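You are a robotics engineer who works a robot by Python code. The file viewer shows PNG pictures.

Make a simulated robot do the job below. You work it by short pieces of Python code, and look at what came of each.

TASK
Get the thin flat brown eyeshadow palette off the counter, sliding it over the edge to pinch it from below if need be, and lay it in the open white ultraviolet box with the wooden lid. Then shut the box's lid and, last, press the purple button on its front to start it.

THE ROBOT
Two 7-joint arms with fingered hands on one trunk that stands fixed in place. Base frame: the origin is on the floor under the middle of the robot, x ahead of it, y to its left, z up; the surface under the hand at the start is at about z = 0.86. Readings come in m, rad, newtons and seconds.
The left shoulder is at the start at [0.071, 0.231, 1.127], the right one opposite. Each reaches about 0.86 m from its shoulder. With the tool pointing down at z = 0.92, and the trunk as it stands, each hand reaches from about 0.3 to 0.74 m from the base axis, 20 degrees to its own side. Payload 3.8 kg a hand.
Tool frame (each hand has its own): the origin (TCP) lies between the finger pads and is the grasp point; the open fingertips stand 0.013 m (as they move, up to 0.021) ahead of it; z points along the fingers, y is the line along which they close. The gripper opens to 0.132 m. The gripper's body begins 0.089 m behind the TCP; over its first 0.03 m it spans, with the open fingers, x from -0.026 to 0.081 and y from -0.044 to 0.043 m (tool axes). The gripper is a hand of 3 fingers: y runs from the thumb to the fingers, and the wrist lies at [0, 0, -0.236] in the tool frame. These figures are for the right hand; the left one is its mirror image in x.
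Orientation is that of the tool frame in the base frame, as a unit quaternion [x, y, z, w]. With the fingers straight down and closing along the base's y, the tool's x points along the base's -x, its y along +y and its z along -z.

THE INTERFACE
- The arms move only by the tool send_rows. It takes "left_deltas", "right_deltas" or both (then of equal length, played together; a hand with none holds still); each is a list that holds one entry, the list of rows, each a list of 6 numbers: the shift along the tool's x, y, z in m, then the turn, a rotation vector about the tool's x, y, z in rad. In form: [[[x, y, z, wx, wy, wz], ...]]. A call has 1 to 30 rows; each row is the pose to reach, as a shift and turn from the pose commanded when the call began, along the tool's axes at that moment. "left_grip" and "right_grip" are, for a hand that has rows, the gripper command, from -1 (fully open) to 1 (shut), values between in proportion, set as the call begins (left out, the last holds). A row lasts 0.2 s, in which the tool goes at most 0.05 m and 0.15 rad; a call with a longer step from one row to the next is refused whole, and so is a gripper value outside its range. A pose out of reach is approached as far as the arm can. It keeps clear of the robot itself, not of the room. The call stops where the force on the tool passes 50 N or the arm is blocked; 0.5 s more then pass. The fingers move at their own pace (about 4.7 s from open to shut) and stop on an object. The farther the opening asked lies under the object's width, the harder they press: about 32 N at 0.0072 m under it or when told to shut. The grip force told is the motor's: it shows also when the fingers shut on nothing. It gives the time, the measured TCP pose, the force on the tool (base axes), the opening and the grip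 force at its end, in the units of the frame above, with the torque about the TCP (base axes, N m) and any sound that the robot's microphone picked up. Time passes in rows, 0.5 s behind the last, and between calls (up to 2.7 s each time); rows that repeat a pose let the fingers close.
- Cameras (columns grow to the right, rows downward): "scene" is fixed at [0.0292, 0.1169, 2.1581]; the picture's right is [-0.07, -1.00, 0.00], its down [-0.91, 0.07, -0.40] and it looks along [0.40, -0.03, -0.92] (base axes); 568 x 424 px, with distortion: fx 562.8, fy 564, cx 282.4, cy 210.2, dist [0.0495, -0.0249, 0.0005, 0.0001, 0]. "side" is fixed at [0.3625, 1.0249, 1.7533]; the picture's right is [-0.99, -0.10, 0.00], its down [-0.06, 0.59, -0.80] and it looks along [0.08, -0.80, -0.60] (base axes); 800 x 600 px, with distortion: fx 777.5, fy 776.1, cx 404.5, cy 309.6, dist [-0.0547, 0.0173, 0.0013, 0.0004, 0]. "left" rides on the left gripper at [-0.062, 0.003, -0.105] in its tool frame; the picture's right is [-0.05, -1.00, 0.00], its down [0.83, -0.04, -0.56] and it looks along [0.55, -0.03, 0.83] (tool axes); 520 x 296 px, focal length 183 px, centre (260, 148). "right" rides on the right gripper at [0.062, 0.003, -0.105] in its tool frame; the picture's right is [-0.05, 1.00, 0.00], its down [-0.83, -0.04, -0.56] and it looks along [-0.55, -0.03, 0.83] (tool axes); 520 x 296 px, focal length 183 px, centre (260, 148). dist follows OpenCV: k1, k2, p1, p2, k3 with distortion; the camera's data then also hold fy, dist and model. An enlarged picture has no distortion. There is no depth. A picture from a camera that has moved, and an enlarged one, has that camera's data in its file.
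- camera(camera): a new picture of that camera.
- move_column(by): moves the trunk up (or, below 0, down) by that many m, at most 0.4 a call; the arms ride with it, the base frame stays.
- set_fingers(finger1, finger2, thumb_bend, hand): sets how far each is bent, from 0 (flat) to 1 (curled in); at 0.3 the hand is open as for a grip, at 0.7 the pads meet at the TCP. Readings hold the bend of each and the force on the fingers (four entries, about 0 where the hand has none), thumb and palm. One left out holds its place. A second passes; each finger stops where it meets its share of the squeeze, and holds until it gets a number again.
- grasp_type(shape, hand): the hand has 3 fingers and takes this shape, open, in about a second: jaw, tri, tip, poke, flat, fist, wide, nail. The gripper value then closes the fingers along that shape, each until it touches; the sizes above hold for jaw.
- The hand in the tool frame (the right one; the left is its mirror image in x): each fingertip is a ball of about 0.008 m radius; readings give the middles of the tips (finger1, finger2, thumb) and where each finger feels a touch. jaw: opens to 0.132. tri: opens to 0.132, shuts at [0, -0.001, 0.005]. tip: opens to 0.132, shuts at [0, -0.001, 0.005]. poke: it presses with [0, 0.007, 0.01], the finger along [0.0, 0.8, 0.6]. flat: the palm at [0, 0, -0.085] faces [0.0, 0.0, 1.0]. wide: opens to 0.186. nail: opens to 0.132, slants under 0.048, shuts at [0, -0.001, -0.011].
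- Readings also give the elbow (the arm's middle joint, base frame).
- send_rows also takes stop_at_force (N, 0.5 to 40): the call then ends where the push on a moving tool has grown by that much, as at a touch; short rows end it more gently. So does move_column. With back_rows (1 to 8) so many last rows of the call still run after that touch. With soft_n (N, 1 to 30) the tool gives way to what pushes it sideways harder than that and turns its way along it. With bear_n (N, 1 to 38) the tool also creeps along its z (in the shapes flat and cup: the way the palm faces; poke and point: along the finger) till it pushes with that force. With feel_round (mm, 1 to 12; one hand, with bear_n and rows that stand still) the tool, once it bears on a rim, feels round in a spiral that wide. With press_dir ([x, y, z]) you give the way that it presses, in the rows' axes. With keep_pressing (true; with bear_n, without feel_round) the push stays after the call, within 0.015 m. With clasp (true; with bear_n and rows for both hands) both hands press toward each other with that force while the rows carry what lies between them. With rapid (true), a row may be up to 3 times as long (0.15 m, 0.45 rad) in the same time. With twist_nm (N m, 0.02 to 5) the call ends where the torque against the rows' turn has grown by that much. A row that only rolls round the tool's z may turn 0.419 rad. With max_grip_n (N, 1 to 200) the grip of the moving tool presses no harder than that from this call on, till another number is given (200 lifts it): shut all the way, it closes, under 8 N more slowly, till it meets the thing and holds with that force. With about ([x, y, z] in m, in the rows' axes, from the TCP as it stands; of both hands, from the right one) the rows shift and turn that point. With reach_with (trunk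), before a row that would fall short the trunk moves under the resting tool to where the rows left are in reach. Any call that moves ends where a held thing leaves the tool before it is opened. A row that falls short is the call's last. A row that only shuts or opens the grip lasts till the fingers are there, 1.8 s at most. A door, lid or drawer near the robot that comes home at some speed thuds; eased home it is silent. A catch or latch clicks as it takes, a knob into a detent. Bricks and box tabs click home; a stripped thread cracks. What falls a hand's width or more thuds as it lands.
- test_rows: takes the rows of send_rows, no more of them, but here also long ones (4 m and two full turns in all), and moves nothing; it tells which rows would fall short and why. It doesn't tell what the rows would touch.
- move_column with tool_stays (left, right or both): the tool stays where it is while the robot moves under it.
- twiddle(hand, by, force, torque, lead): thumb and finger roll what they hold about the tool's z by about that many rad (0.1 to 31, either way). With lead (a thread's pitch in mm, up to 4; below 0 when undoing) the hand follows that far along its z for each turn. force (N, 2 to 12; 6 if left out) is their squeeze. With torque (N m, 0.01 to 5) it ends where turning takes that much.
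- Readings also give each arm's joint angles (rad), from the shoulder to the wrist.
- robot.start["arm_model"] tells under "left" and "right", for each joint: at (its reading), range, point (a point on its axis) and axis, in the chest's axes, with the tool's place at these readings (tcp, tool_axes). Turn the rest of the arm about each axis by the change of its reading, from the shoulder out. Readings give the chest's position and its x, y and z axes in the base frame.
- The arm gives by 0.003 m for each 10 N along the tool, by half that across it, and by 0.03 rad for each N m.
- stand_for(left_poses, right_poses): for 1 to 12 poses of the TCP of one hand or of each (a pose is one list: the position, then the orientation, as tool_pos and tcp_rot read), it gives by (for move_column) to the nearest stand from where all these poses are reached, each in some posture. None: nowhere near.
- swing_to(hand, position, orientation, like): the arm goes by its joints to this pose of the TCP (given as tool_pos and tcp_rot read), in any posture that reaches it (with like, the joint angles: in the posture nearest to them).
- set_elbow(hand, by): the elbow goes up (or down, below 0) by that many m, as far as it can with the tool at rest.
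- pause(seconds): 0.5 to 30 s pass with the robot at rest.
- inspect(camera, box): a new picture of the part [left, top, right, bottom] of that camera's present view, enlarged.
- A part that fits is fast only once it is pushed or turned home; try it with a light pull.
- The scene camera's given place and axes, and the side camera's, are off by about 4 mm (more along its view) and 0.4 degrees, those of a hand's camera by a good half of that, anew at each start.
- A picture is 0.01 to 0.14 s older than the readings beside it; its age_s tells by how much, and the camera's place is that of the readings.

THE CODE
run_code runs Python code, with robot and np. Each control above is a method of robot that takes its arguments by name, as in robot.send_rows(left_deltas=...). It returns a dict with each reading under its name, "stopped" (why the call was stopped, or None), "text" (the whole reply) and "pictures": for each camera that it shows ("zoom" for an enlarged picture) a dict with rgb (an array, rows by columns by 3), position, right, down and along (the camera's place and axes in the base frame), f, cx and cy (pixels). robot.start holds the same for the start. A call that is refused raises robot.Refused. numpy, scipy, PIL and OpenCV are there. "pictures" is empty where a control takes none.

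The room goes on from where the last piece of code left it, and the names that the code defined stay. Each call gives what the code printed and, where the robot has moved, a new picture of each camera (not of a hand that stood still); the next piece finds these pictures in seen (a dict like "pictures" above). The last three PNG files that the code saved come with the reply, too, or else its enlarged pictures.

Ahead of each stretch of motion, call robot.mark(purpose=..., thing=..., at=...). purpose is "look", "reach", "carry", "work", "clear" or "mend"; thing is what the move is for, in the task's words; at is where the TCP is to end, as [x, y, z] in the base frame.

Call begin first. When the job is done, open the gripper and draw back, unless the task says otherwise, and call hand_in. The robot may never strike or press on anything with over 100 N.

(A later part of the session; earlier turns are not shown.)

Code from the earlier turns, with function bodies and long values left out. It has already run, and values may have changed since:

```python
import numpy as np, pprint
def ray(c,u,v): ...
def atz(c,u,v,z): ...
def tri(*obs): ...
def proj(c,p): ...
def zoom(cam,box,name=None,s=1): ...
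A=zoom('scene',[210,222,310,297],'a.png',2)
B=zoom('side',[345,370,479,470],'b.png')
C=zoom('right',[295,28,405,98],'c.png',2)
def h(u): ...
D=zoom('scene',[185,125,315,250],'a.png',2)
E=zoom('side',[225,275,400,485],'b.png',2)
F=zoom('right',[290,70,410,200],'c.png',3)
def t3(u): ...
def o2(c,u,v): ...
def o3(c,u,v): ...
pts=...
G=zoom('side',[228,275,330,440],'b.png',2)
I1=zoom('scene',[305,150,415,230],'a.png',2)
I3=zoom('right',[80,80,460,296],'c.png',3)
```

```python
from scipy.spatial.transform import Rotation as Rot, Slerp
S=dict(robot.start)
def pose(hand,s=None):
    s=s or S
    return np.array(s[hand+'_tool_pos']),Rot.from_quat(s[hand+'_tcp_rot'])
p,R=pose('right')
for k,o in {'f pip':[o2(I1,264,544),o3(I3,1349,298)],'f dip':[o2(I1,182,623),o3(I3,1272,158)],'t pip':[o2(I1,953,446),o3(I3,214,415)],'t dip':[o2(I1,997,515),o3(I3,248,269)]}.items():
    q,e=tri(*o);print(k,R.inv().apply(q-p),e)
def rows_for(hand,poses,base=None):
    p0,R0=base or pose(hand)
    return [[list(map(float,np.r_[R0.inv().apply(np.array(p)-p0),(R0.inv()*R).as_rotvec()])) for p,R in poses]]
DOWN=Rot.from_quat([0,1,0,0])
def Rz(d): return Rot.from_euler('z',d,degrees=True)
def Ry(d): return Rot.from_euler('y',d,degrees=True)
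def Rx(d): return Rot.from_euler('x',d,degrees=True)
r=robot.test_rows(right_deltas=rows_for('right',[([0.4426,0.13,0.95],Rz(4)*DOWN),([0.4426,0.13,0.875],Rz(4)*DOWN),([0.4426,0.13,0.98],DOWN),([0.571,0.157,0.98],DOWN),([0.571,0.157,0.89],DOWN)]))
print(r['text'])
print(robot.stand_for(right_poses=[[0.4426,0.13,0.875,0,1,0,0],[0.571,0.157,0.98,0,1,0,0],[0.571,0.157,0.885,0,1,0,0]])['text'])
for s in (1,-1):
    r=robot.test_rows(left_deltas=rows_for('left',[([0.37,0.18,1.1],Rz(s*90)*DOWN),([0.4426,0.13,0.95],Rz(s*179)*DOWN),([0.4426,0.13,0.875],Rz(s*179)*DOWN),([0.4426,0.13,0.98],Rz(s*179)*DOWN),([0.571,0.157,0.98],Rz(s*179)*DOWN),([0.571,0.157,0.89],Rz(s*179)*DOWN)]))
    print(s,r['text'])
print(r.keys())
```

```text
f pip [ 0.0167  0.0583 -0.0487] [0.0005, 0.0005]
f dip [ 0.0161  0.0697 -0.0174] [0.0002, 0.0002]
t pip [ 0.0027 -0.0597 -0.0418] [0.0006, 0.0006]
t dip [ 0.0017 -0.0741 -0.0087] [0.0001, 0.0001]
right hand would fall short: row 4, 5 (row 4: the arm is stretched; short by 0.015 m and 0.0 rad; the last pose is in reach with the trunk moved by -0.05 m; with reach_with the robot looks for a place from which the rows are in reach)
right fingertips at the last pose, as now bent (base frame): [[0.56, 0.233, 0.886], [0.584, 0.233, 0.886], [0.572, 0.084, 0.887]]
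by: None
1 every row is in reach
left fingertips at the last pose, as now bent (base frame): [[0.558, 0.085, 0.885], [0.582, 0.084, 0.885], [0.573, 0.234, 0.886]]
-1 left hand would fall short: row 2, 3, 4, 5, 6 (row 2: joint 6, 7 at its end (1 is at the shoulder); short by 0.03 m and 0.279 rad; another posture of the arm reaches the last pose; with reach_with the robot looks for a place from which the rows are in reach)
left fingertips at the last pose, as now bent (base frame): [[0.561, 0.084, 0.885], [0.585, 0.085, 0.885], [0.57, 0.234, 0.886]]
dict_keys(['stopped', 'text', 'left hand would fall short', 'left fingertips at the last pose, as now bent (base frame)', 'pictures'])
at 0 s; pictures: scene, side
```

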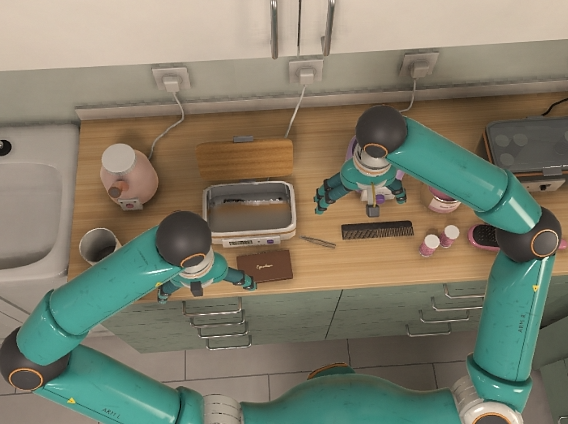

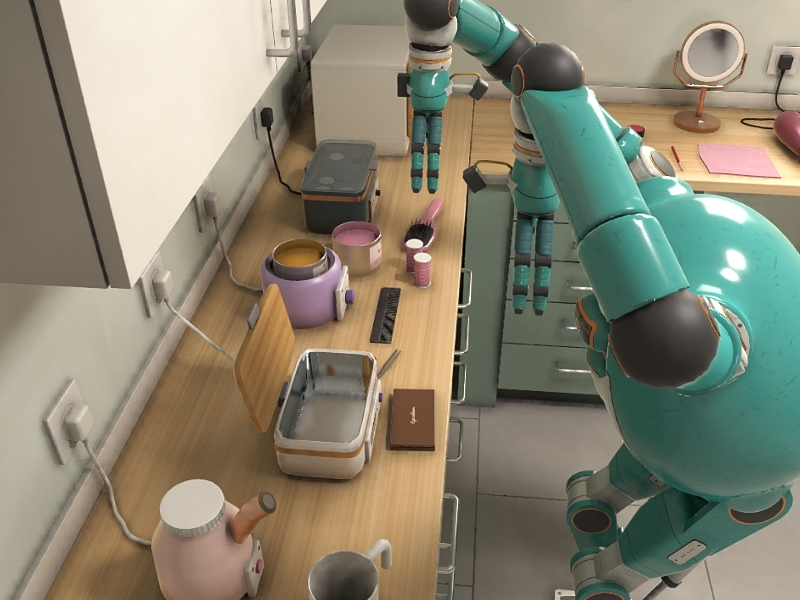

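```python
P0=robot.start['pictures']
def plane(c,a,b):
    o,d1=ray(c,*a);_,d2=ray(c,*b);n=np.cross(d1,d2);n/=np.linalg.norm(n);return n,n@o
def line_at_y(pl,y):
    A_=np.array([[n[0],n[2]] for n,d in pl]);b_=np.array([d-n[1]*y for n,d in pl]);x,z=np.linalg.lstsq(A_,b_,rcond=None)[0];return np.array([x,y,z])
print('cab',line_at_y([plane(P0['scene'],(0,71),(567,41)),plane(P0['side'],(128,287),(270,80))],0.15))
print('edge',line_at_y([plane(A,(h(0),h(812)),(h(1135),h(738))),plane(C,(0,h(34)),(h(600),h(2)))],0.15))
def LID(phi): return Ry(-phi)*Rz(-90)*DOWN
print(LID(37).as_matrix())
seq=[([0.44,0.13,0.93],Rz(4)*DOWN),([0.44,0.13,0.875],Rz(4)*DOWN),([0.44,0.13,0.98],DOWN),([0.558,0.157,0.98],DOWN),([0.558,0.157,0.885],DOWN),([0.55,0.157,1.0],DOWN),([0.56,0.157,1.12],LID(10)),([0.67,0.157,1.12],LID(25)),([0.67,0.157,1.07],LID(25)),([0.62,0.157,1.075],LID(30)),([0.545,0.157,1.04],LID(42)),([0.50,0.157,0.945],LID(55)),([0.46,0.14,0.94],LID(50)),([0.46,0.113,0.897],LID(37)),([0.485,0.113,0.897],LID(37))]
print(robot.test_rows(left_deltas=rows_for('left',seq))['text'])
```

```text
cab [0.5501 0.15   1.5055]
edge [0.3929 0.15   0.8478]
[[-0.      0.7986  0.6018]
 [ 1.      0.      0.    ]
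 [-0.      0.6018 -0.7986]]
left hand would fall short: row 13 (row 13: joint 3, 4 at its end (1 is at the shoulder); short by 0.044 m and 0.087 rad; another posture of the arm reaches the last pose; with reach_with the robot looks for a place from which the rows are in reach)
left fingertips at the last pose, as now bent (base frame): [[0.547, 0.102, 0.938], [0.547, 0.126, 0.938], [0.428, 0.115, 0.849]]
at 0 s; pictures: scene, side
```

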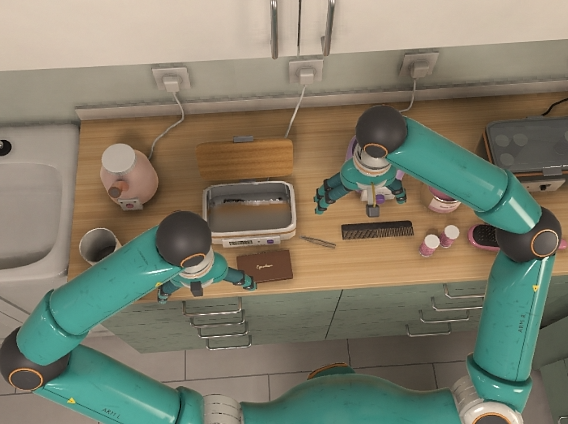

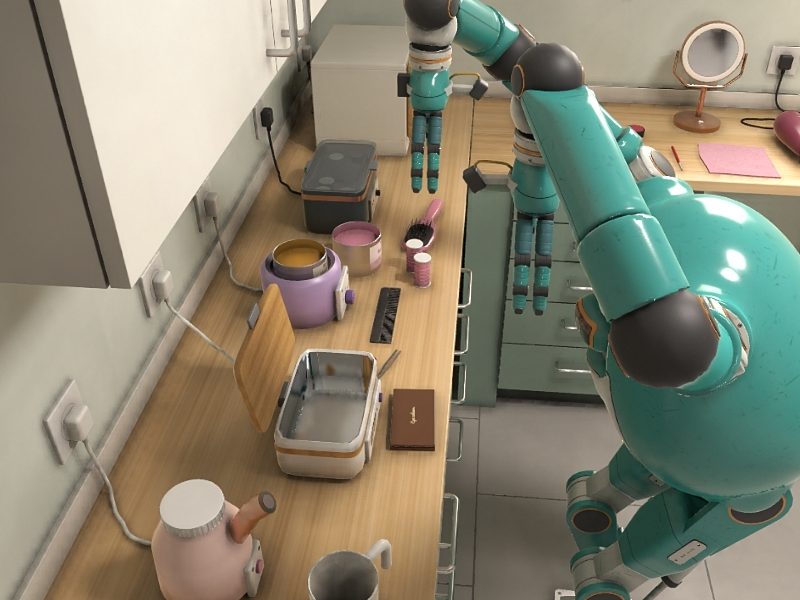

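```python
from scipy.interpolate import PchipInterpolator
CMD={'left':pose('left'),'right':pose('right')}
def path(start,wps,vmax=0.035,wmax=0.12,nmin=3):
    ps=[np.array(start[0],float)]+[np.array(p,float) for p,_ in wps];Rs=[start[1]]+[R for _,R in wps]
    s=[0]
    for i in range(1,len(ps)):
        s.append(s[-1]+max(np.linalg.norm(ps[i]-ps[i-1])/vmax,(Rs[i-1].inv()*Rs[i]).magnitude()/wmax,1e-3))
    f=PchipInterpolator(s,np.array(ps));g=Slerp(s,Rot.concatenate(Rs))
    n=max(nmin,int(np.ceil(s[-1]))+2)
    w=np.ones(n)
    if n>=5: w[0]=w[-1]=0.35;w[1]=w[-2]=0.7
    elif n>=3: w[0]=w[-1]=0.6
    t=np.clip(np.cumsum(w)/w.sum()*s[-1],0,s[-1])
    return [(f(x),g(x)) for x in t]
def show(r,hand='left'):
    S.update({k:v for k,v in r.items() if k!='pictures'})
    print('stopped:',r['stopped'])
    print('\n'.join(l for l in r['text'].split('\n') if not l.startswith('right_' if hand=='left' else 'left_')))
def send(poses,hand='left',grip=None,**kw):
    a={hand+'_deltas':rows_for(hand,poses,CMD[hand])}
    if grip is not None: a[hand+'_grip']=float(grip)
    r=robot.send_rows(**a,**kw);show(r,hand)
    CMD[hand]=pose(hand) if (r['stopped'] or 'soft_n' in kw or 'bear_n' in kw) else (np.array(poses[-1][0],float),poses[-1][1])
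    return r
robot.mark(purpose='reach',thing='brown eyeshadow palette',at=[0.441,0.130,0.875])
show(robot.grasp_type(shape='wide',hand='left'))
ps=path(CMD['left'],[([0.425,0.140,1.0],Rz(4)*DOWN),([0.441,0.130,0.915],Rz(4)*DOWN)])
print(len(ps))
r=send(ps,grip=1-2*0.150/0.186)
```

```text
stopped: None
t: 0.9
left_tool_pos: [0.2941, 0.2261, 1.231]
left_tcp_rot: [0.0, 1.0, -0.001, 0.0]
left_force: [0.2, 0.1, -0.9]
left_moment: [0.01, 0.01, 0.02]
left_width: 0.1842
left_grip_force: 0.1
left_shape: wide
left_bend: [0.04, 0.04, 0.0]
left_finger forces: [0.0, 0.0, 0.0, 0.0, 0.1, 0.0]
left_fingertips: [[-0.0115, 0.1003, -0.0111], [0.0114, 0.1001, -0.0109], [-0.0001, -0.1026, -0.0158]]
left_joint angles: [2.936, 1.491, -1.531, 1.909, -0.651, 2.011, -0.356]
left_elbow: [0.1871, 0.4624, 1.32]
trunk travel left (down, up): [-0.401, 0.081]
chest position: [0.033, 0.0015, 1.1015]
chest axes: [[0.9156, 0.0, -0.4021], [0.0, 1.0, 0.0], [0.4021, 0.0, 0.9156]]
13
stopped: None
t: 4.0
left_tool_pos: [0.4382, 0.1322, 0.913]
left_tcp_rot: [-0.035, 0.999, 0.0, -0.002]
left_force: [0.6, -0.3, 0.3]
left_moment: [0.01, 0.02, -0.03]
left_width: 0.144
left_grip_force: 0.0
left_shape: wide
left_bend: [0.22, 0.22, 0.21]
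left_finger forces: [0.0, 0.1, 0.0, 0.0, 0.0, 0.1]
left_fingertips: [[-0.0117, 0.0827, 0.0], [0.0126, 0.083, 0.0001], [0.0001, -0.0841, -0.0002]]
left_joint angles: [2.224, 1.141, -1.689, 2.035, -1.306, 1.295, -0.213]
left_elbow: [0.3322, 0.4033, 1.2244]
left joints allow a turn about the tool's z of: [2.793, -3.491]
trunk travel left (down, up): [-0.401, 0.081]
chest position: [0.0331, 0.0007, 1.1023]
chest axes: [[0.9162, 0.0, -0.4006], [0.0, 1.0, 0.0], [0.4006, 0.0, 0.9162]]
at 4 s; pictures: scene, left, side
```

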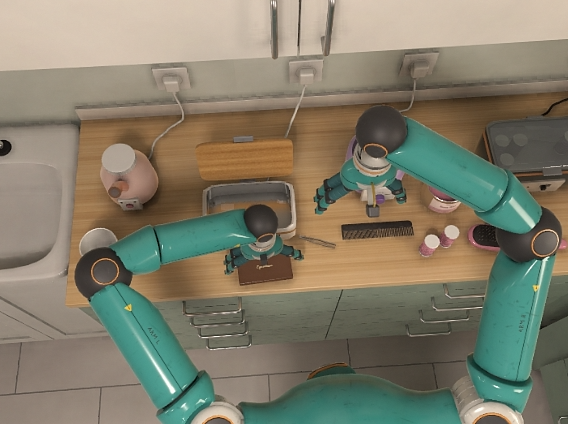

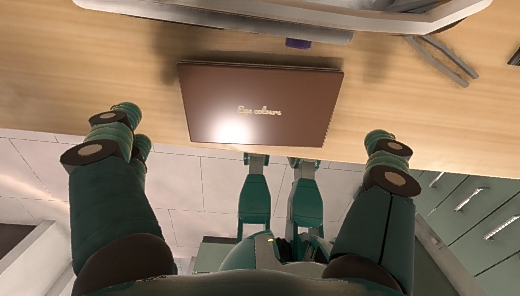

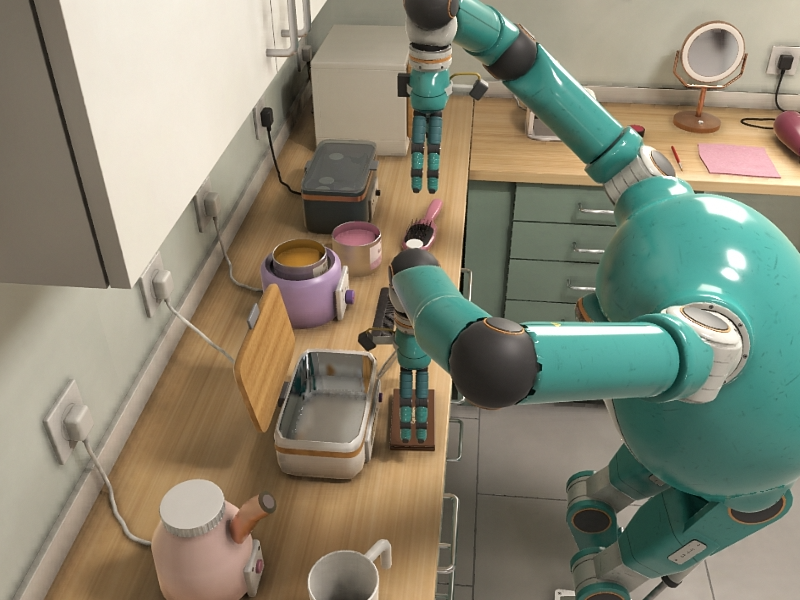

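```python
r=robot.camera(camera='left');print(r['text'],r.keys())
L0=r['pictures']['left'];print({a:b for a,b in L0.items() if a!='rgb'})
L1=zoom('left',[150,25,370,160],'a.png',3)
L2=zoom('scene',[205,215,325,300],'b.png',2)
L3=zoom('side',[340,310,480,470],'c.png',2)
```

```text
taken dict_keys(['stopped', 'text', 'taken', 'pictures'])
{'position': array([0.5022, 0.1414, 1.0174]), 'right': array([ 0.1192, -0.9928,  0.002 ]), 'down': array([-0.8241, -0.0979,  0.5579]), 'along': array([-0.5537, -0.0681, -0.8299]), 'f': 183.4, 'cx': 260.0, 'cy': 148.0, 'age_s': 0.041}
at 7 s; pictures: a.png, b.png, c.png
```

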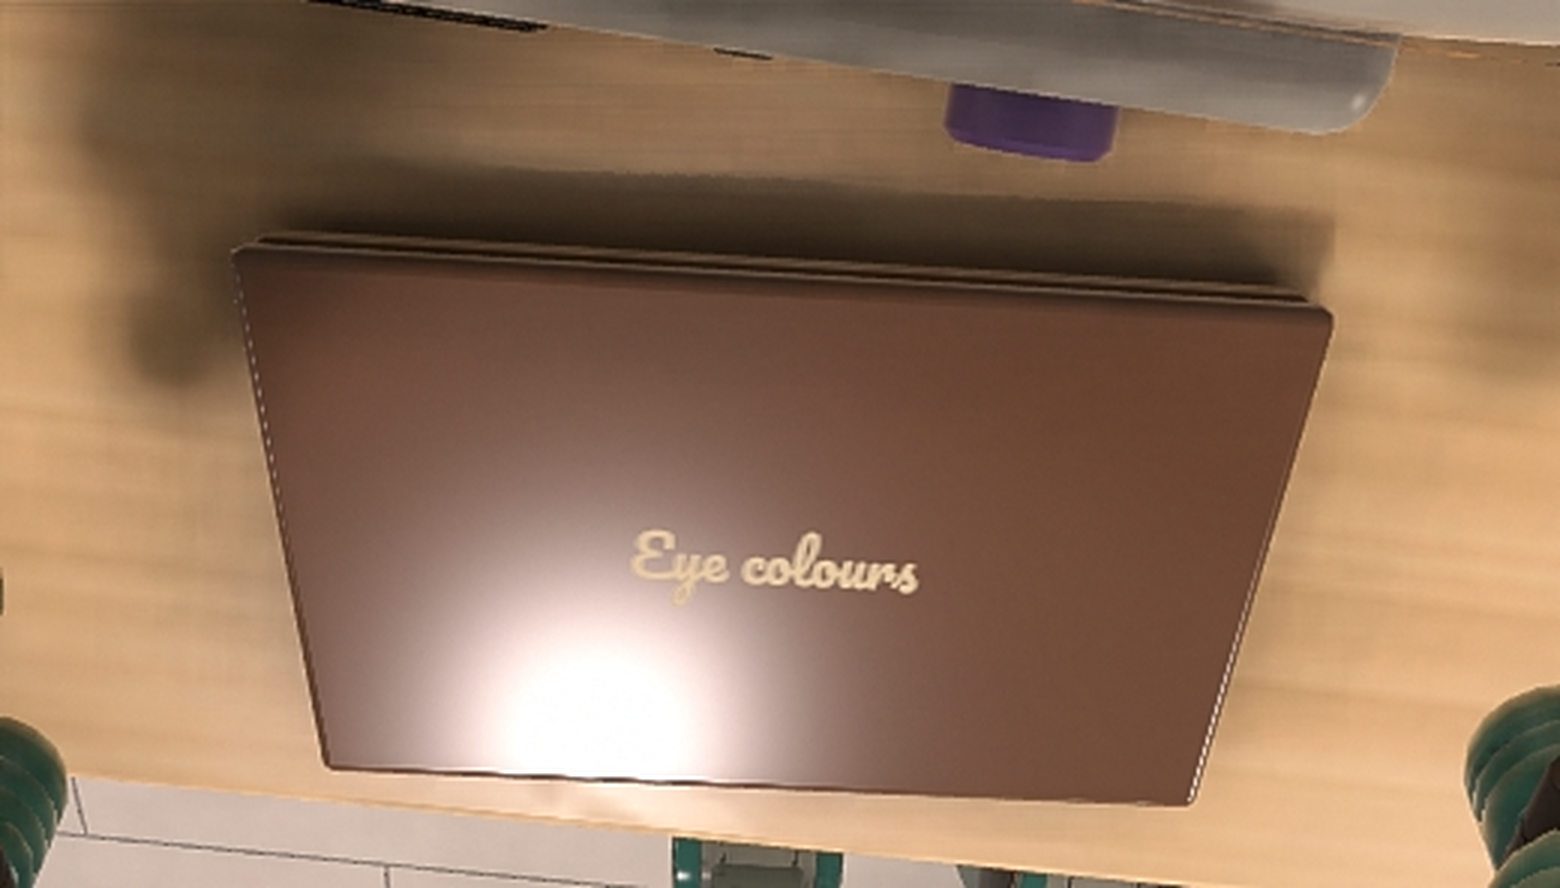

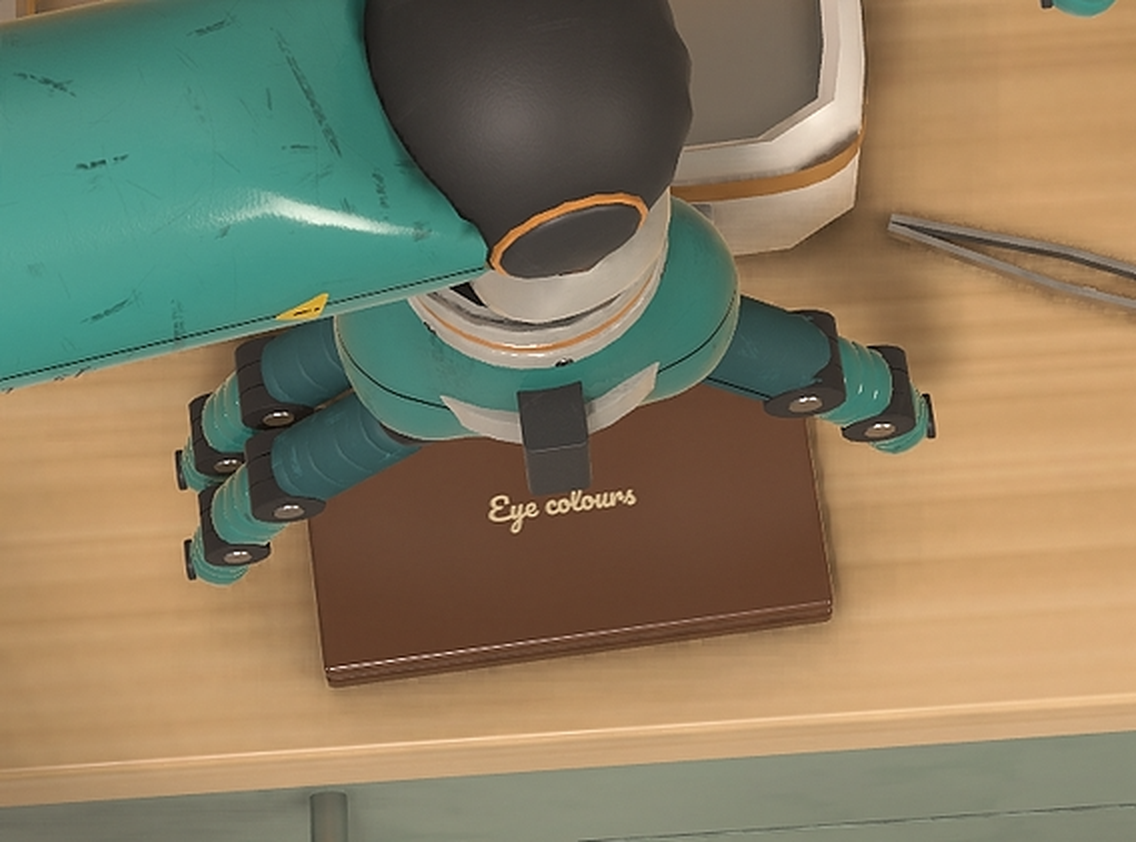

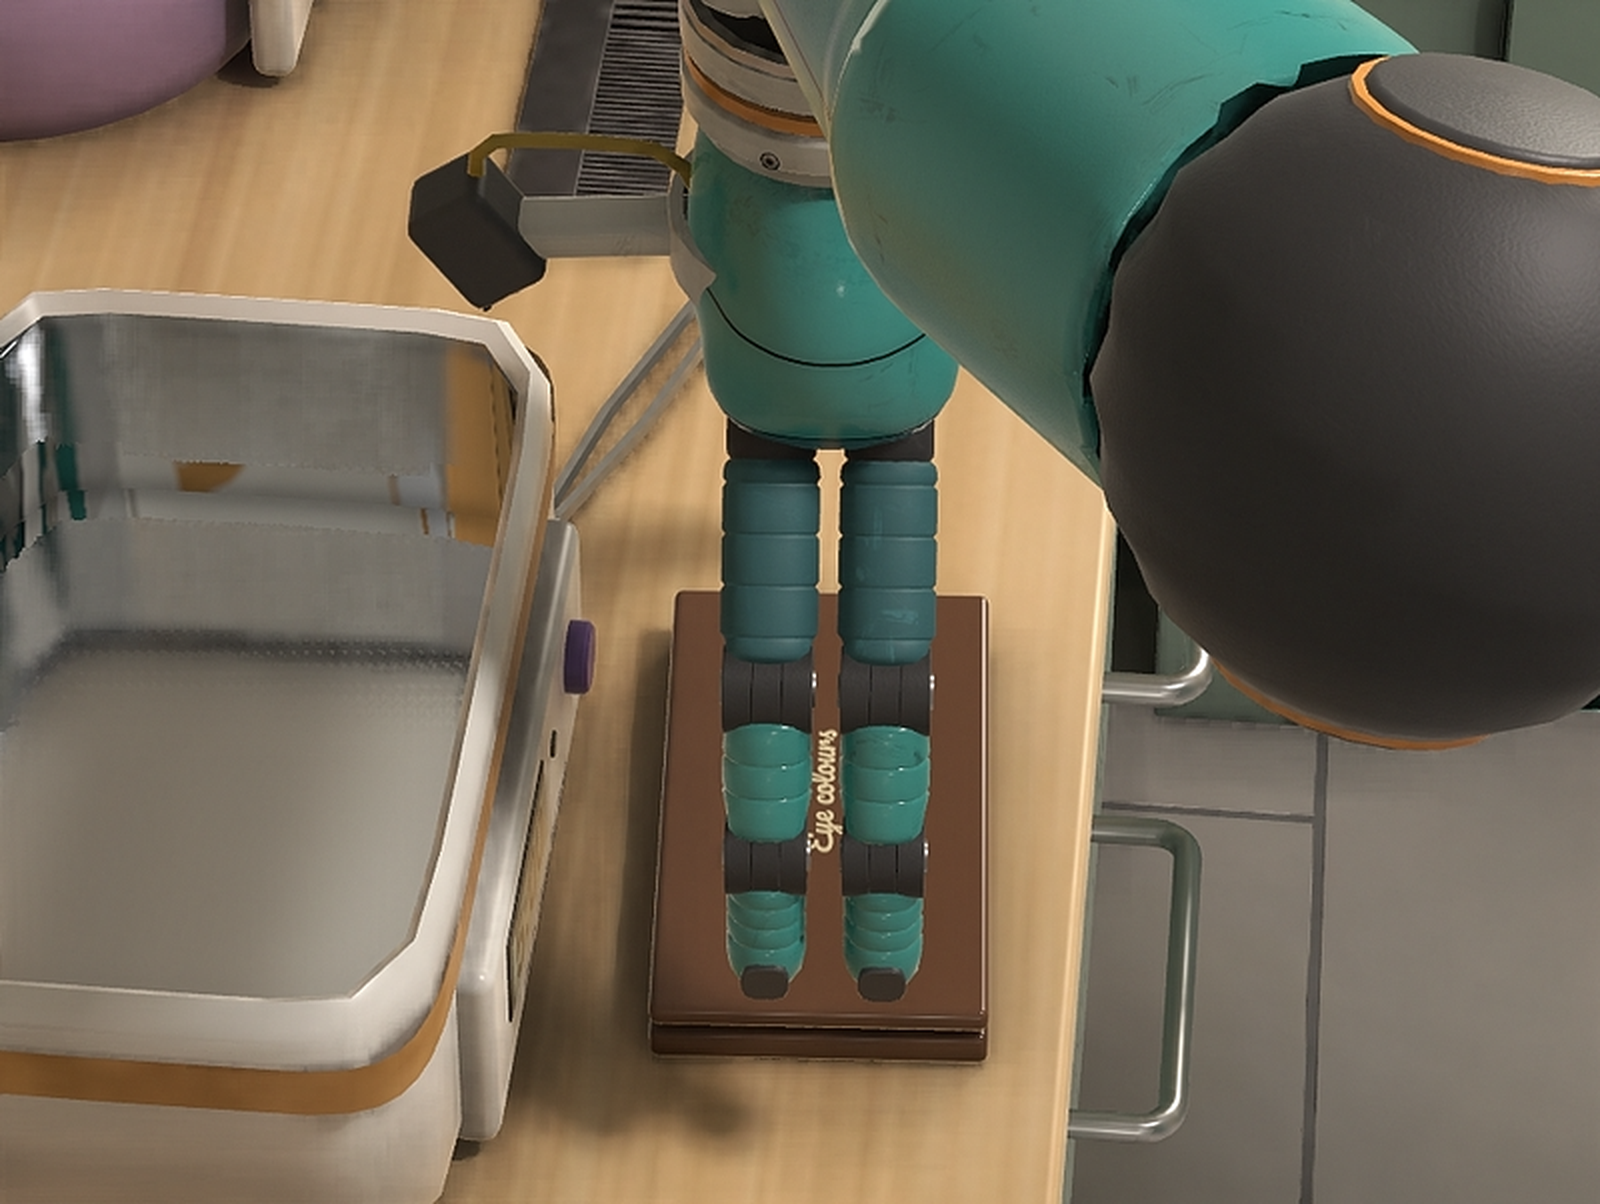

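```python
from scipy.optimize import least_squares
for c,n in ((A,'scene'),(D,'scene'),(L2,'scene'),(I1,'scene'),(B,'side'),(E,'side'),(G,'side'),(L3,'side'),(C,'right'),(F,'right'),(L1,'left')): c['name']=n
OBS={
'pFR':[o2(A,893,310),(B,290,113),o2(C,189,406),o3(L1,1335,312)],
'pFL':[o2(A,302,387),(B,269,448),o2(C,649,350),o3(L1,231,252)],
'pNR':[o2(A,938,614),(B,537,118),o2(C,194,135),o3(L1,1194,806)],
'pNL':[o2(L2,325,672),(B,536,451),o2(C,698,67),o3(L1,325,770)],
'pNRb':[o2(A,938,635),o2(C,187,127)],
'pNLb':[o2(L2,328,688),(B,536,489)],
'pFLb':[(B,270,485),o3(L1,262,236)],
'btn':[o2(A,682,228),(B,221,166),o2(C,356,467),o3(L1,1027,155)],
'led':[o2(A,553,219),(B,192,235),o2(C,451,476),o3(L1,743,55)],
'back-right':[o2(D,785,390),o2(E,742,473),o3(F,525,487)],
'right-back':[o2(D,830,408),o2(E,783,442),o3(F,490,468)],
'right-front':[o2(D,848,662),o2(E,1118,463),o3(F,515,220)],
'front-right':[o2(D,805,690),o2(E,1143,497),o3(F,565,188)],
'front-left':[o2(D,332,722),o2(E,1064,915),o3(F,1080,160)],
'left-front':[o2(E,1018,957),o3(F,1110,188)],
'left-back':[o2(D,278,450),o2(E,632,928)],
'back-left':[o2(D,313,423),o2(E,609,882)],
'tab top left':[o2(D,456,82),o2(E,440,265)],
'tab top right':[o2(D,587,75),o2(E,482,163)],
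'tab base left':[o2(D,458,115),o2(E,458,310)],
'tab base right':[o2(D,588,108),o2(E,501,208)],
}
# the hand's pose at rest, from its camera
def hand_from_cam(c,hand='left'):
    c0=P0[hand];p0,R0=pose(hand,robot.start)
    M0=Rot.from_matrix(np.c_[c0['right'],c0['down'],c0['along']]);M=Rot.from_matrix(np.c_[c['right'],c['down'],c['along']])
    dR=M*M0.inv();return c['position']+dR.apply(p0-c0['position']),dR*R0
ph,Rh=hand_from_cam(L0);print(ph,Rh.as_quat())
ft=[ph+Rh.apply(t) for t in S['left_fingertips']]
KNOWN=[(ft[1],o2(L2,219,558)),(ft[2],o2(L2,898,427)),(ft[0],o2(L3,766,952)),(ft[1],o2(L3,883,954))]
names=['scene','side','right','left']
def corr(c,x):
    e=x[6*names.index(c['name']):][:6];M=np.c_[c['right'],c['down'],c['along']]
    M2=M@Rot.from_rotvec(e[3:]).as_matrix();d=dict(c);d['position']=c['position']+M@e[:3];d['right'],d['down'],d['along']=M2.T;return d
def bundle():
    global X,PT
    keys=list(OBS)
    def res(x):
        out=[]
        for i,n in enumerate(names):
            k=1 if i<2 else 0.6
            out+=list(x[6*i:6*i+3]/(k*np.array([0.003,0.003,0.005])))+list(x[6*i+3:6*i+6]/(k*0.005))
        def e(p,o,s):
            c=corr(o[0],x);dist=(p-c['position'])@c['along']
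            return list((proj(c,p)-np.array(o[1:]))/c['f']*dist/s)
        for j,k in enumerate(keys):
            for o in OBS[k]: out+=e(x[24+3*j:27+3*j],o,0.0006)
        for p,o in KNOWN: out+=e(p,o,0.001)
        return np.array(out)
    x0=np.r_[np.zeros(24),np.concatenate([tri(*OBS[k])[0] for k in keys])]
    s=least_squares(res,x0,loss='soft_l1',f_scale=2);X=s.x
    PT={k:X[24+3*j:27+3*j] for j,k in enumerate(keys)}
    print('rms',np.sqrt(np.mean(s.fun**2)));print(X[:24].reshape(4,6))
bundle()
for k,v in PT.items(): print(k,v)
cen=np.mean([PT[k] for k in ('pFR','pFL','pNR','pNL')],0);d=PT['pFL']+PT['pNL']-PT['pFR']-PT['pNR']
print(cen,np.linalg.norm(d)/2,np.degrees(np.arctan2(-d[0],d[1])),np.linalg.norm(PT['pFL']-PT['pNL']))
```

```text
[0.4395 0.1334 0.9123] [-0.0335  0.9994 -0.0014 -0.0017]
rms 0.6032055954468462
[[-0.0001  0.0024  0.0037 -0.0008 -0.0017 -0.0017]
 [-0.0016 -0.0007 -0.     -0.0019 -0.0019 -0.0027]
 [ 0.0008 -0.0012 -0.004   0.0021  0.0002 -0.0013]
 [ 0.0017  0.0013 -0.0033 -0.0008  0.0014 -0.0014]]
pFR [0.4806 0.0714 0.8718]
pFL [0.4717 0.1985 0.8725]
pNR [0.4121 0.0664 0.8722]
pNL [0.4032 0.1934 0.8731]
pNRb [0.4113 0.0668 0.86  ]
pNLb [0.4026 0.1938 0.8599]
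pFLb [0.4715 0.1994 0.8595]
btn [0.4944 0.1151 0.8918]
led [0.4986 0.1424 0.8914]
back-right [0.6303 0.0773 0.9314]
right-back [0.6214 0.0626 0.9318]
right-front [0.5237 0.0626 0.9323]
front-right [0.5139 0.078  0.9332]
front-left [0.5122 0.2423 0.9346]
left-front [0.5221 0.2568 0.933 ]
left-back [0.6193 0.2583 0.9335]
back-left [0.628  0.2455 0.936 ]
tab top left [0.6732 0.1813 1.0835]
tab top right [0.6733 0.1387 1.0835]
tab base left [0.6696 0.1819 1.0697]
tab base right [0.6695 0.1392 1.0696]
[0.4419 0.1324 0.8724] 0.1273536961572126 4.000450722146824 0.06868567064658566
at 7 s; pictures: none, as the robot has not moved
```

```python
CMD['left']=(ph,Rh)
GR=Rz(4)*DOWN
robot.mark(purpose='reach',thing='brown eyeshadow palette',at=[0.441,0.1325,0.8745])
r=send(path(CMD['left'],[([0.441,0.1325,0.8745],GR)],vmax=0.012),stop_at_force=4)
```

```text
stopped: None
t: 9.2
left_tool_pos: [0.4426, 0.1312, 0.8769]
left_tcp_rot: [-0.034, 0.999, 0.004, 0.002]
left_force: [-1.3, 0.3, 0.3]
left_moment: [-0.02, 0.01, -0.01]
left_width: 0.144
left_grip_force: 0.0
left_shape: wide
left_bend: [0.22, 0.22, 0.21]
left_finger forces: [0.0, 0.0, 0.0, 0.1, 0.0, 0.0]
left_fingertips: [[-0.0117, 0.0827, 0.0], [0.0126, 0.083, 0.0001], [0.0001, -0.0841, -0.0002]]
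left_joint angles: [2.159, 1.101, -1.717, 2.033, -1.395, 1.243, -0.176]
left_elbow: [0.3441, 0.3931, 1.2065]
left joints allow a turn about the tool's z of: [2.793, -3.491]
trunk travel left (down, up): [-0.401, 0.081]
chest position: [0.0331, 0.0007, 1.1023]
chest axes: [[0.9162, 0.0, -0.4007], [0.0, 1.0, 0.0], [0.4007, 0.0, 0.9162]]
at 9 s; pictures: scene, left, side
```

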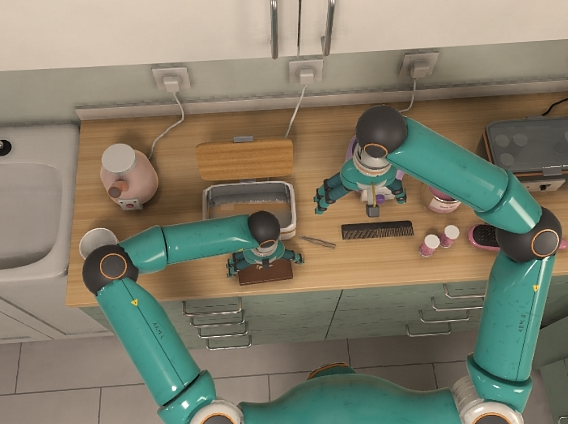

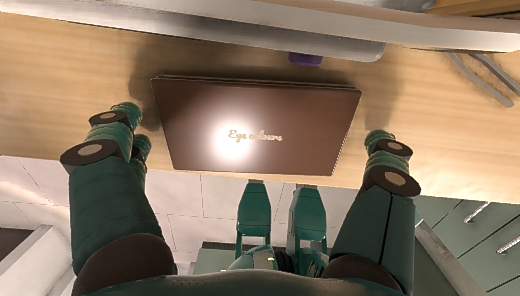

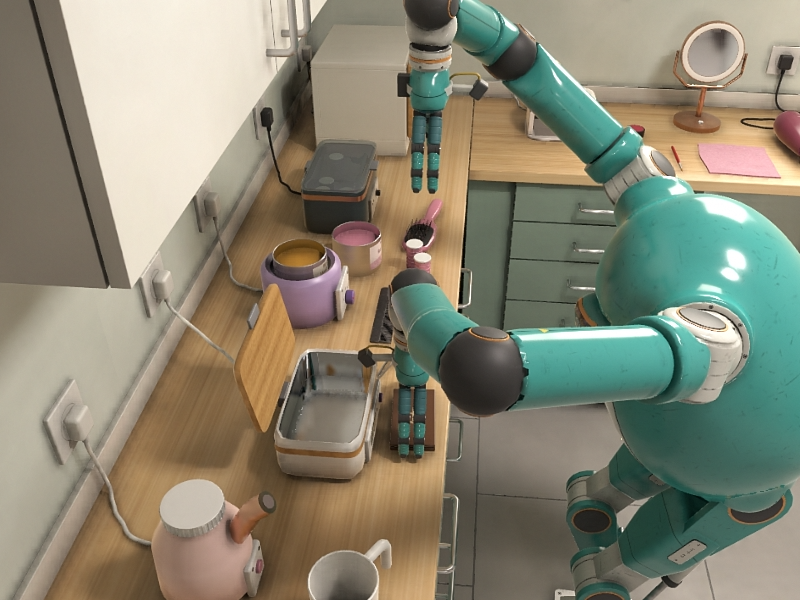

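```python
CMD['left']=(np.array([0.441,0.130,0.915])+GR.apply(Rh.inv().apply(np.array([0.441,0.1325,0.8745])-ph)),GR*Rh.inv()*GR)
print(CMD['left'][0],CMD['left'][1].as_quat())
M1=zoom('left',[130,40,390,190],'a.png',3);M1['name']='left'
print(hand_from_cam(M1)[0],hand_from_cam(M1)[1].as_quat())
M2=zoom('scene',[215,225,315,300],'b.png',2);M2['name']='scene'
```

```text
[0.4426 0.1292 0.8772] [-0.0363  0.9993  0.0014  0.0017]
[0.4421 0.1303 0.8758] [-0.034   0.9994  0.0024  0.0031]
at 12 s; pictures: a.png, b.png
```

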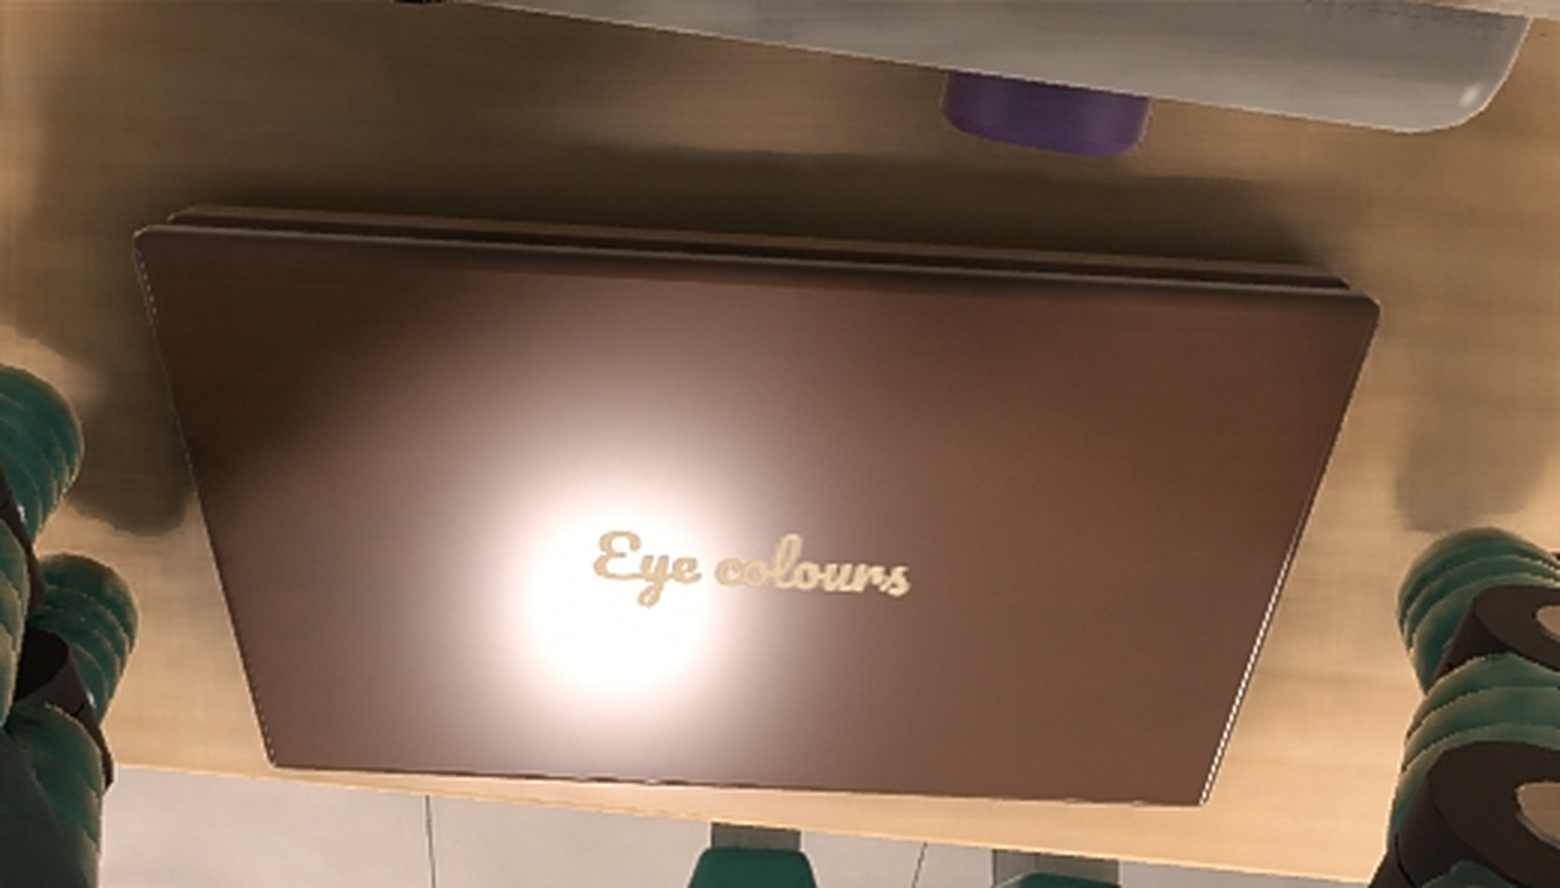

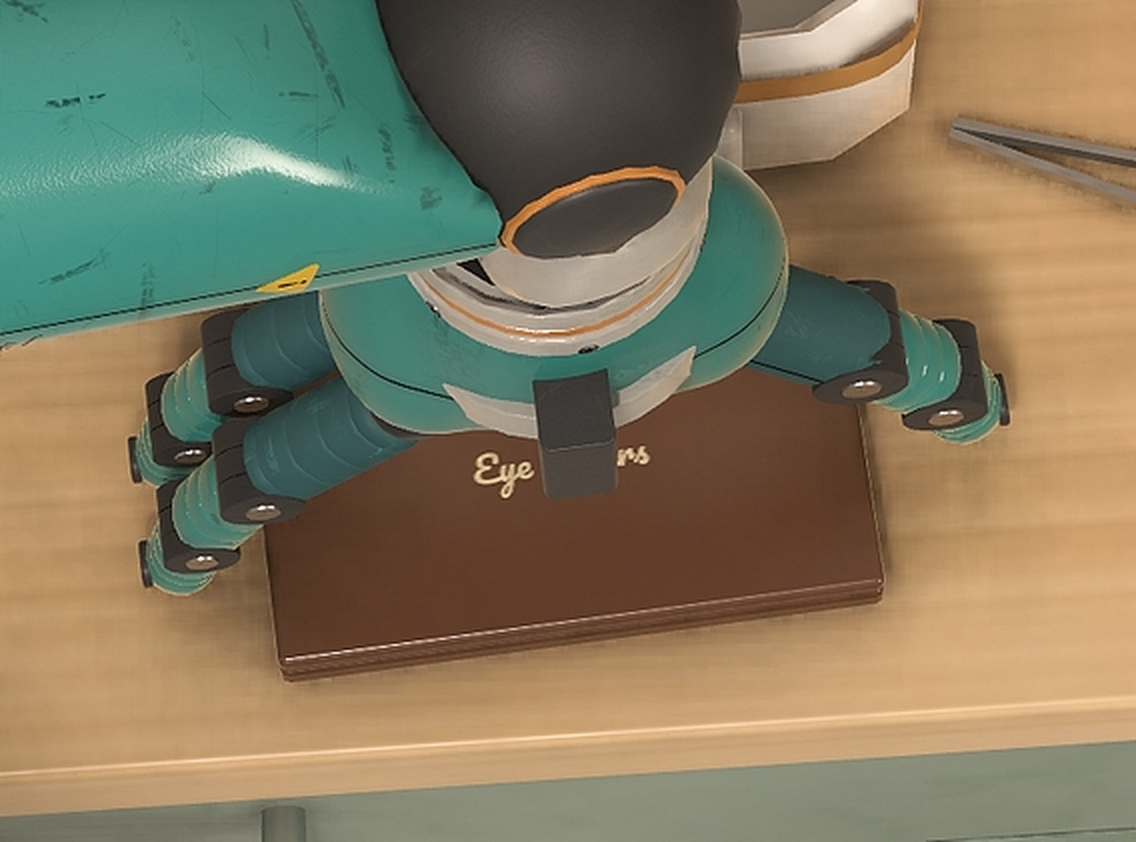

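```python
OBS['pFR'].append(o3(M1,1382,305));OBS['pFL'].append(o3(M1,132,236));OBS['pNR'].append(o3(M1,1206,806));OBS['pNL'].append(o3(M1,270,767));OBS['btn'].append(o3(M1,1040,145));OBS['pFLb'].append(o3(M1,180,205))
bundle()
cen=np.mean([PT[k] for k in ('pFR','pFL','pNR','pNL')],0);print(cen,PT['pNRb'],PT['pFLb'],PT['btn'])
gz=cen[2]+0.0022
assert 0.872<gz<0.877
gp=np.array([0.4418,0.1315,gz])
r=send([(gp,GR)]*4,grip=1,max_grip_n=14)
```

```text
rms 0.6423343888049213
[[-0.0002  0.0024  0.0039 -0.0009 -0.0016 -0.0017]
 [-0.0017 -0.0004  0.0001 -0.0017 -0.0017 -0.0024]
 [ 0.0009 -0.0013 -0.0039  0.0021  0.0001 -0.0014]
 [ 0.0014  0.0007 -0.0034 -0.0031  0.0021 -0.0008]]
[0.4418 0.1324 0.8724] [0.4112 0.0667 0.8601] [0.4715 0.1992 0.8593] [0.4941 0.1151 0.8921]
stopped: None
t: 15.2
left_tool_pos: [0.4412, 0.1324, 0.8752]
left_tcp_rot: [-0.034, 0.999, -0.001, -0.002]
left_force: [-0.2, -0.1, -0.3]
left_mean force: [0.06, -0.16, 0.03]
left_moment: [-0.01, -0.04, 0.01]
left_width: 0.1237
left_grip_force: 14.3
left_shape: wide
left_bend: [0.33, 0.33, 0.32]
left_finger forces: [2.1, 2.0, 0.1, 0.0, 4.3, 0.1]
left_fingertips: [[-0.0114, 0.07, 0.005], [0.0115, 0.0699, 0.0045], [-0.0005, -0.0732, 0.0032]]
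left_touch: [[-0.0116, 0.0629, 0.0028], [0.0123, 0.0639, 0.003], [-0.0003, -0.0645, 0.0009]]
left_joint angles: [2.15, 1.112, -1.717, 2.033, -1.389, 1.236, -0.19]
left_elbow: [0.3412, 0.3984, 1.205]
left joints allow a turn about the tool's z of: [2.793, -3.491]
trunk travel left (down, up): [-0.401, 0.081]
chest position: [0.0332, 0.0007, 1.1023]
chest axes: [[0.9162, 0.0, -0.4008], [0.0, 1.0, 0.0], [0.4008, 0.0, 0.9162]]
at 15 s; pictures: scene, left, side
```

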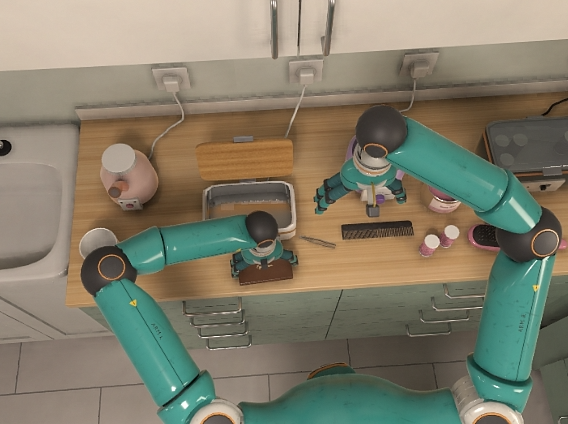

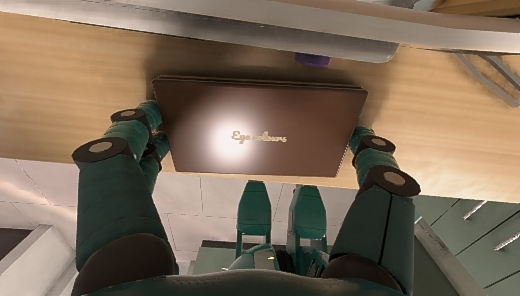

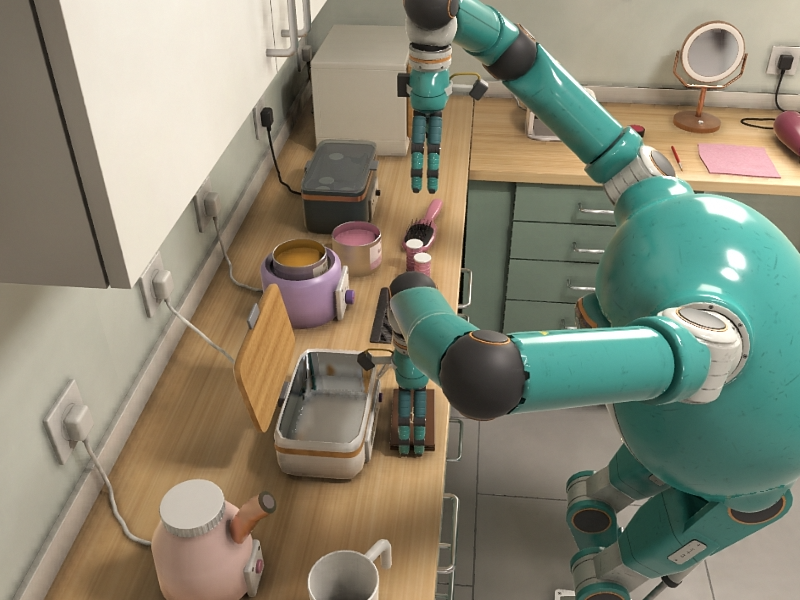

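```python
robot.mark(purpose='carry',thing='brown eyeshadow palette',at=[0.560,0.160,0.89])
r=send([(gp+[0,0,z],GR) for z in (0.002,0.006,0.012,0.020)])
N1=zoom('side',[340,350,480,470],'c.png',1)
```

```text
stopped: None
t: 16.5
left_tool_pos: [0.4425, 0.1329, 0.8971]
left_tcp_rot: [-0.035, 0.999, -0.001, -0.002]
left_force: [0.5, 0.2, -1.1]
left_moment: [0.0, 0.0, 0.0]
left_width: 0.1233
left_grip_force: 13.9
left_shape: wide
left_bend: [0.33, 0.33, 0.32]
left_finger forces: [7.4, 7.2, 0.1, 0.0, 14.6, 0.0]
left_fingertips: [[-0.0124, 0.0679, 0.0052], [0.0124, 0.0676, 0.0048], [-0.0004, -0.0718, 0.0045]]
left_touch: [[-0.0129, 0.0632, 0.0045], [0.0108, 0.0632, 0.0044], [-0.0009, -0.0648, 0.0007]]
left_joint angles: [2.199, 1.127, -1.714, 2.032, -1.34, 1.26, -0.208]
left_elbow: [0.3375, 0.4022, 1.2151]
left joints allow a turn about the tool's z of: [2.793, -3.491]
trunk travel left (down, up): [-0.401, 0.081]
chest position: [0.0331, 0.0007, 1.1023]
chest axes: [[0.9162, 0.0, -0.4008], [0.0, 1.0, 0.0], [0.4008, 0.0, 0.9162]]
at 16 s; pictures: scene, left, side, c.png
```

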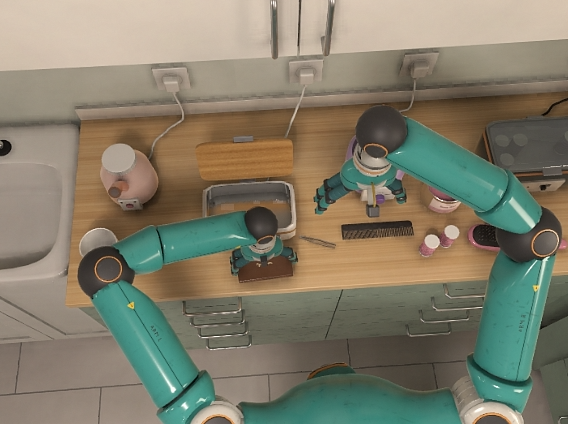

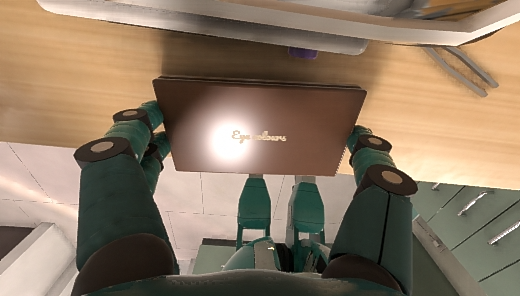

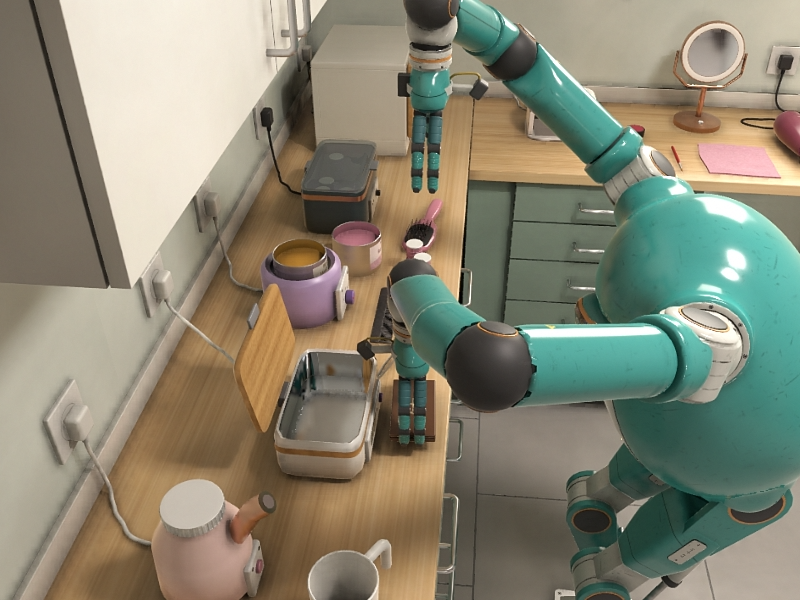

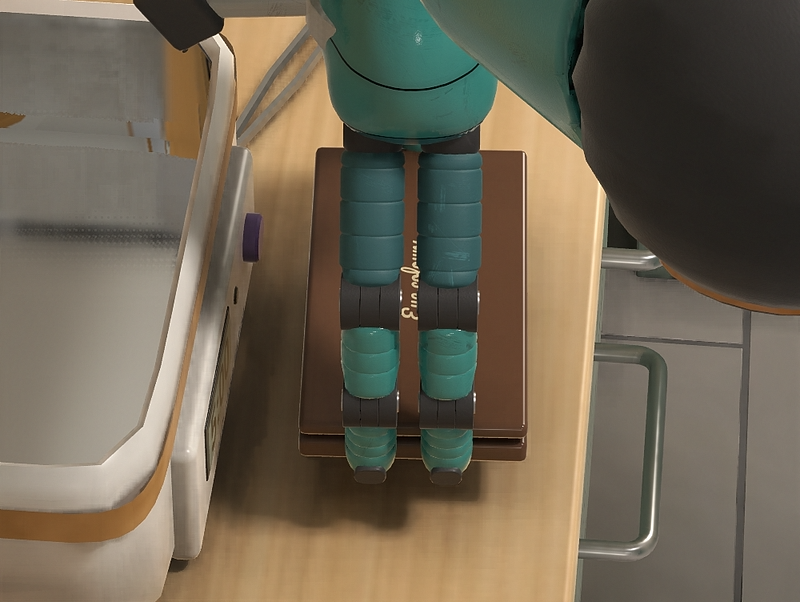

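```python
def pl2(c,a,b): return plane(corr(c,X),(h(a[0]),h(a[1])),(h(b[0]),h(b[1])))
top=[pl2(D,(300,134),(780,110)),pl2(G,(735,115),(555,540))]
bot=[pl2(D,(300,372),(780,346)),pl2(G,(900,580),(735,1060))]
for y in (0.1,0.16,0.22): print(line_at_y(top,y),line_at_y(bot,y))
t_,b_=line_at_y(top,0.16),line_at_y(bot,0.16)
print(np.linalg.norm(t_-b_),np.degrees(np.arctan2(t_[2]-b_[2],-(t_[0]-b_[0]))))
for z in (0.97,0.99,1.01): print(z,b_[0]+(z-b_[2])*(t_[0]-b_[0])/(t_[2]-b_[2]))
Dc=corr(D,X)
print('rim inner mid back/front/left/right',atz(Dc,h(550),h(397),0.9335),atz(Dc,h(570),h(711),0.9335),atz(Dc,h(277),h(560),0.9335),atz(Dc,h(845),h(540),0.9335))
print('rim outer back/front',atz(Dc,h(550),h(386),0.9335),atz(Dc,h(570),h(722),0.9335))
for k,v in PT.items(): print(k,v)
```

```text
[0.6751 0.1    1.0517] [0.6458 0.1    0.9361]
[0.6734 0.16   1.0559] [0.645  0.16   0.9385]
[0.6717 0.22   1.06  ] [0.6443 0.22   0.941 ]
0.12073422608857821 103.58540936994018
0.97 0.652647580549996
0.99 0.6574806989225085
1.01 0.6623138172950209
rim inner mid back/front/left/right [0.6322 0.1611 0.9335] [0.5115 0.1596 0.9335] [0.5754 0.2593 0.9335] [0.5692 0.0603 0.9335]
rim outer back/front [0.6366 0.1609 0.9335] [0.5075 0.1597 0.9335]
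pFR [0.4805 0.0714 0.872 ]
pFL [0.4716 0.1983 0.8723]
pNR [0.412  0.0664 0.8724]
pNL [0.4032 0.1934 0.873 ]
pNRb [0.4112 0.0667 0.8601]
pNLb [0.4025 0.1938 0.8599]
pFLb [0.4715 0.1992 0.8593]
btn [0.4941 0.1151 0.8921]
led [0.4987 0.1424 0.8914]
back-right [0.6301 0.0773 0.9315]
right-back [0.6212 0.0625 0.9319]
right-front [0.5236 0.0626 0.9324]
front-right [0.5138 0.078  0.9332]
front-left [0.5122 0.2422 0.9346]
left-front [0.5221 0.2567 0.933 ]
left-back [0.6192 0.2582 0.9336]
back-left [0.6279 0.2454 0.9361]
tab top left [0.673  0.1813 1.0835]
tab top right [0.6732 0.1386 1.0836]
tab base left [0.6695 0.1818 1.0697]
tab base right [0.6694 0.1392 1.0697]
at 16 s; pictures: none, as the robot has not moved
```

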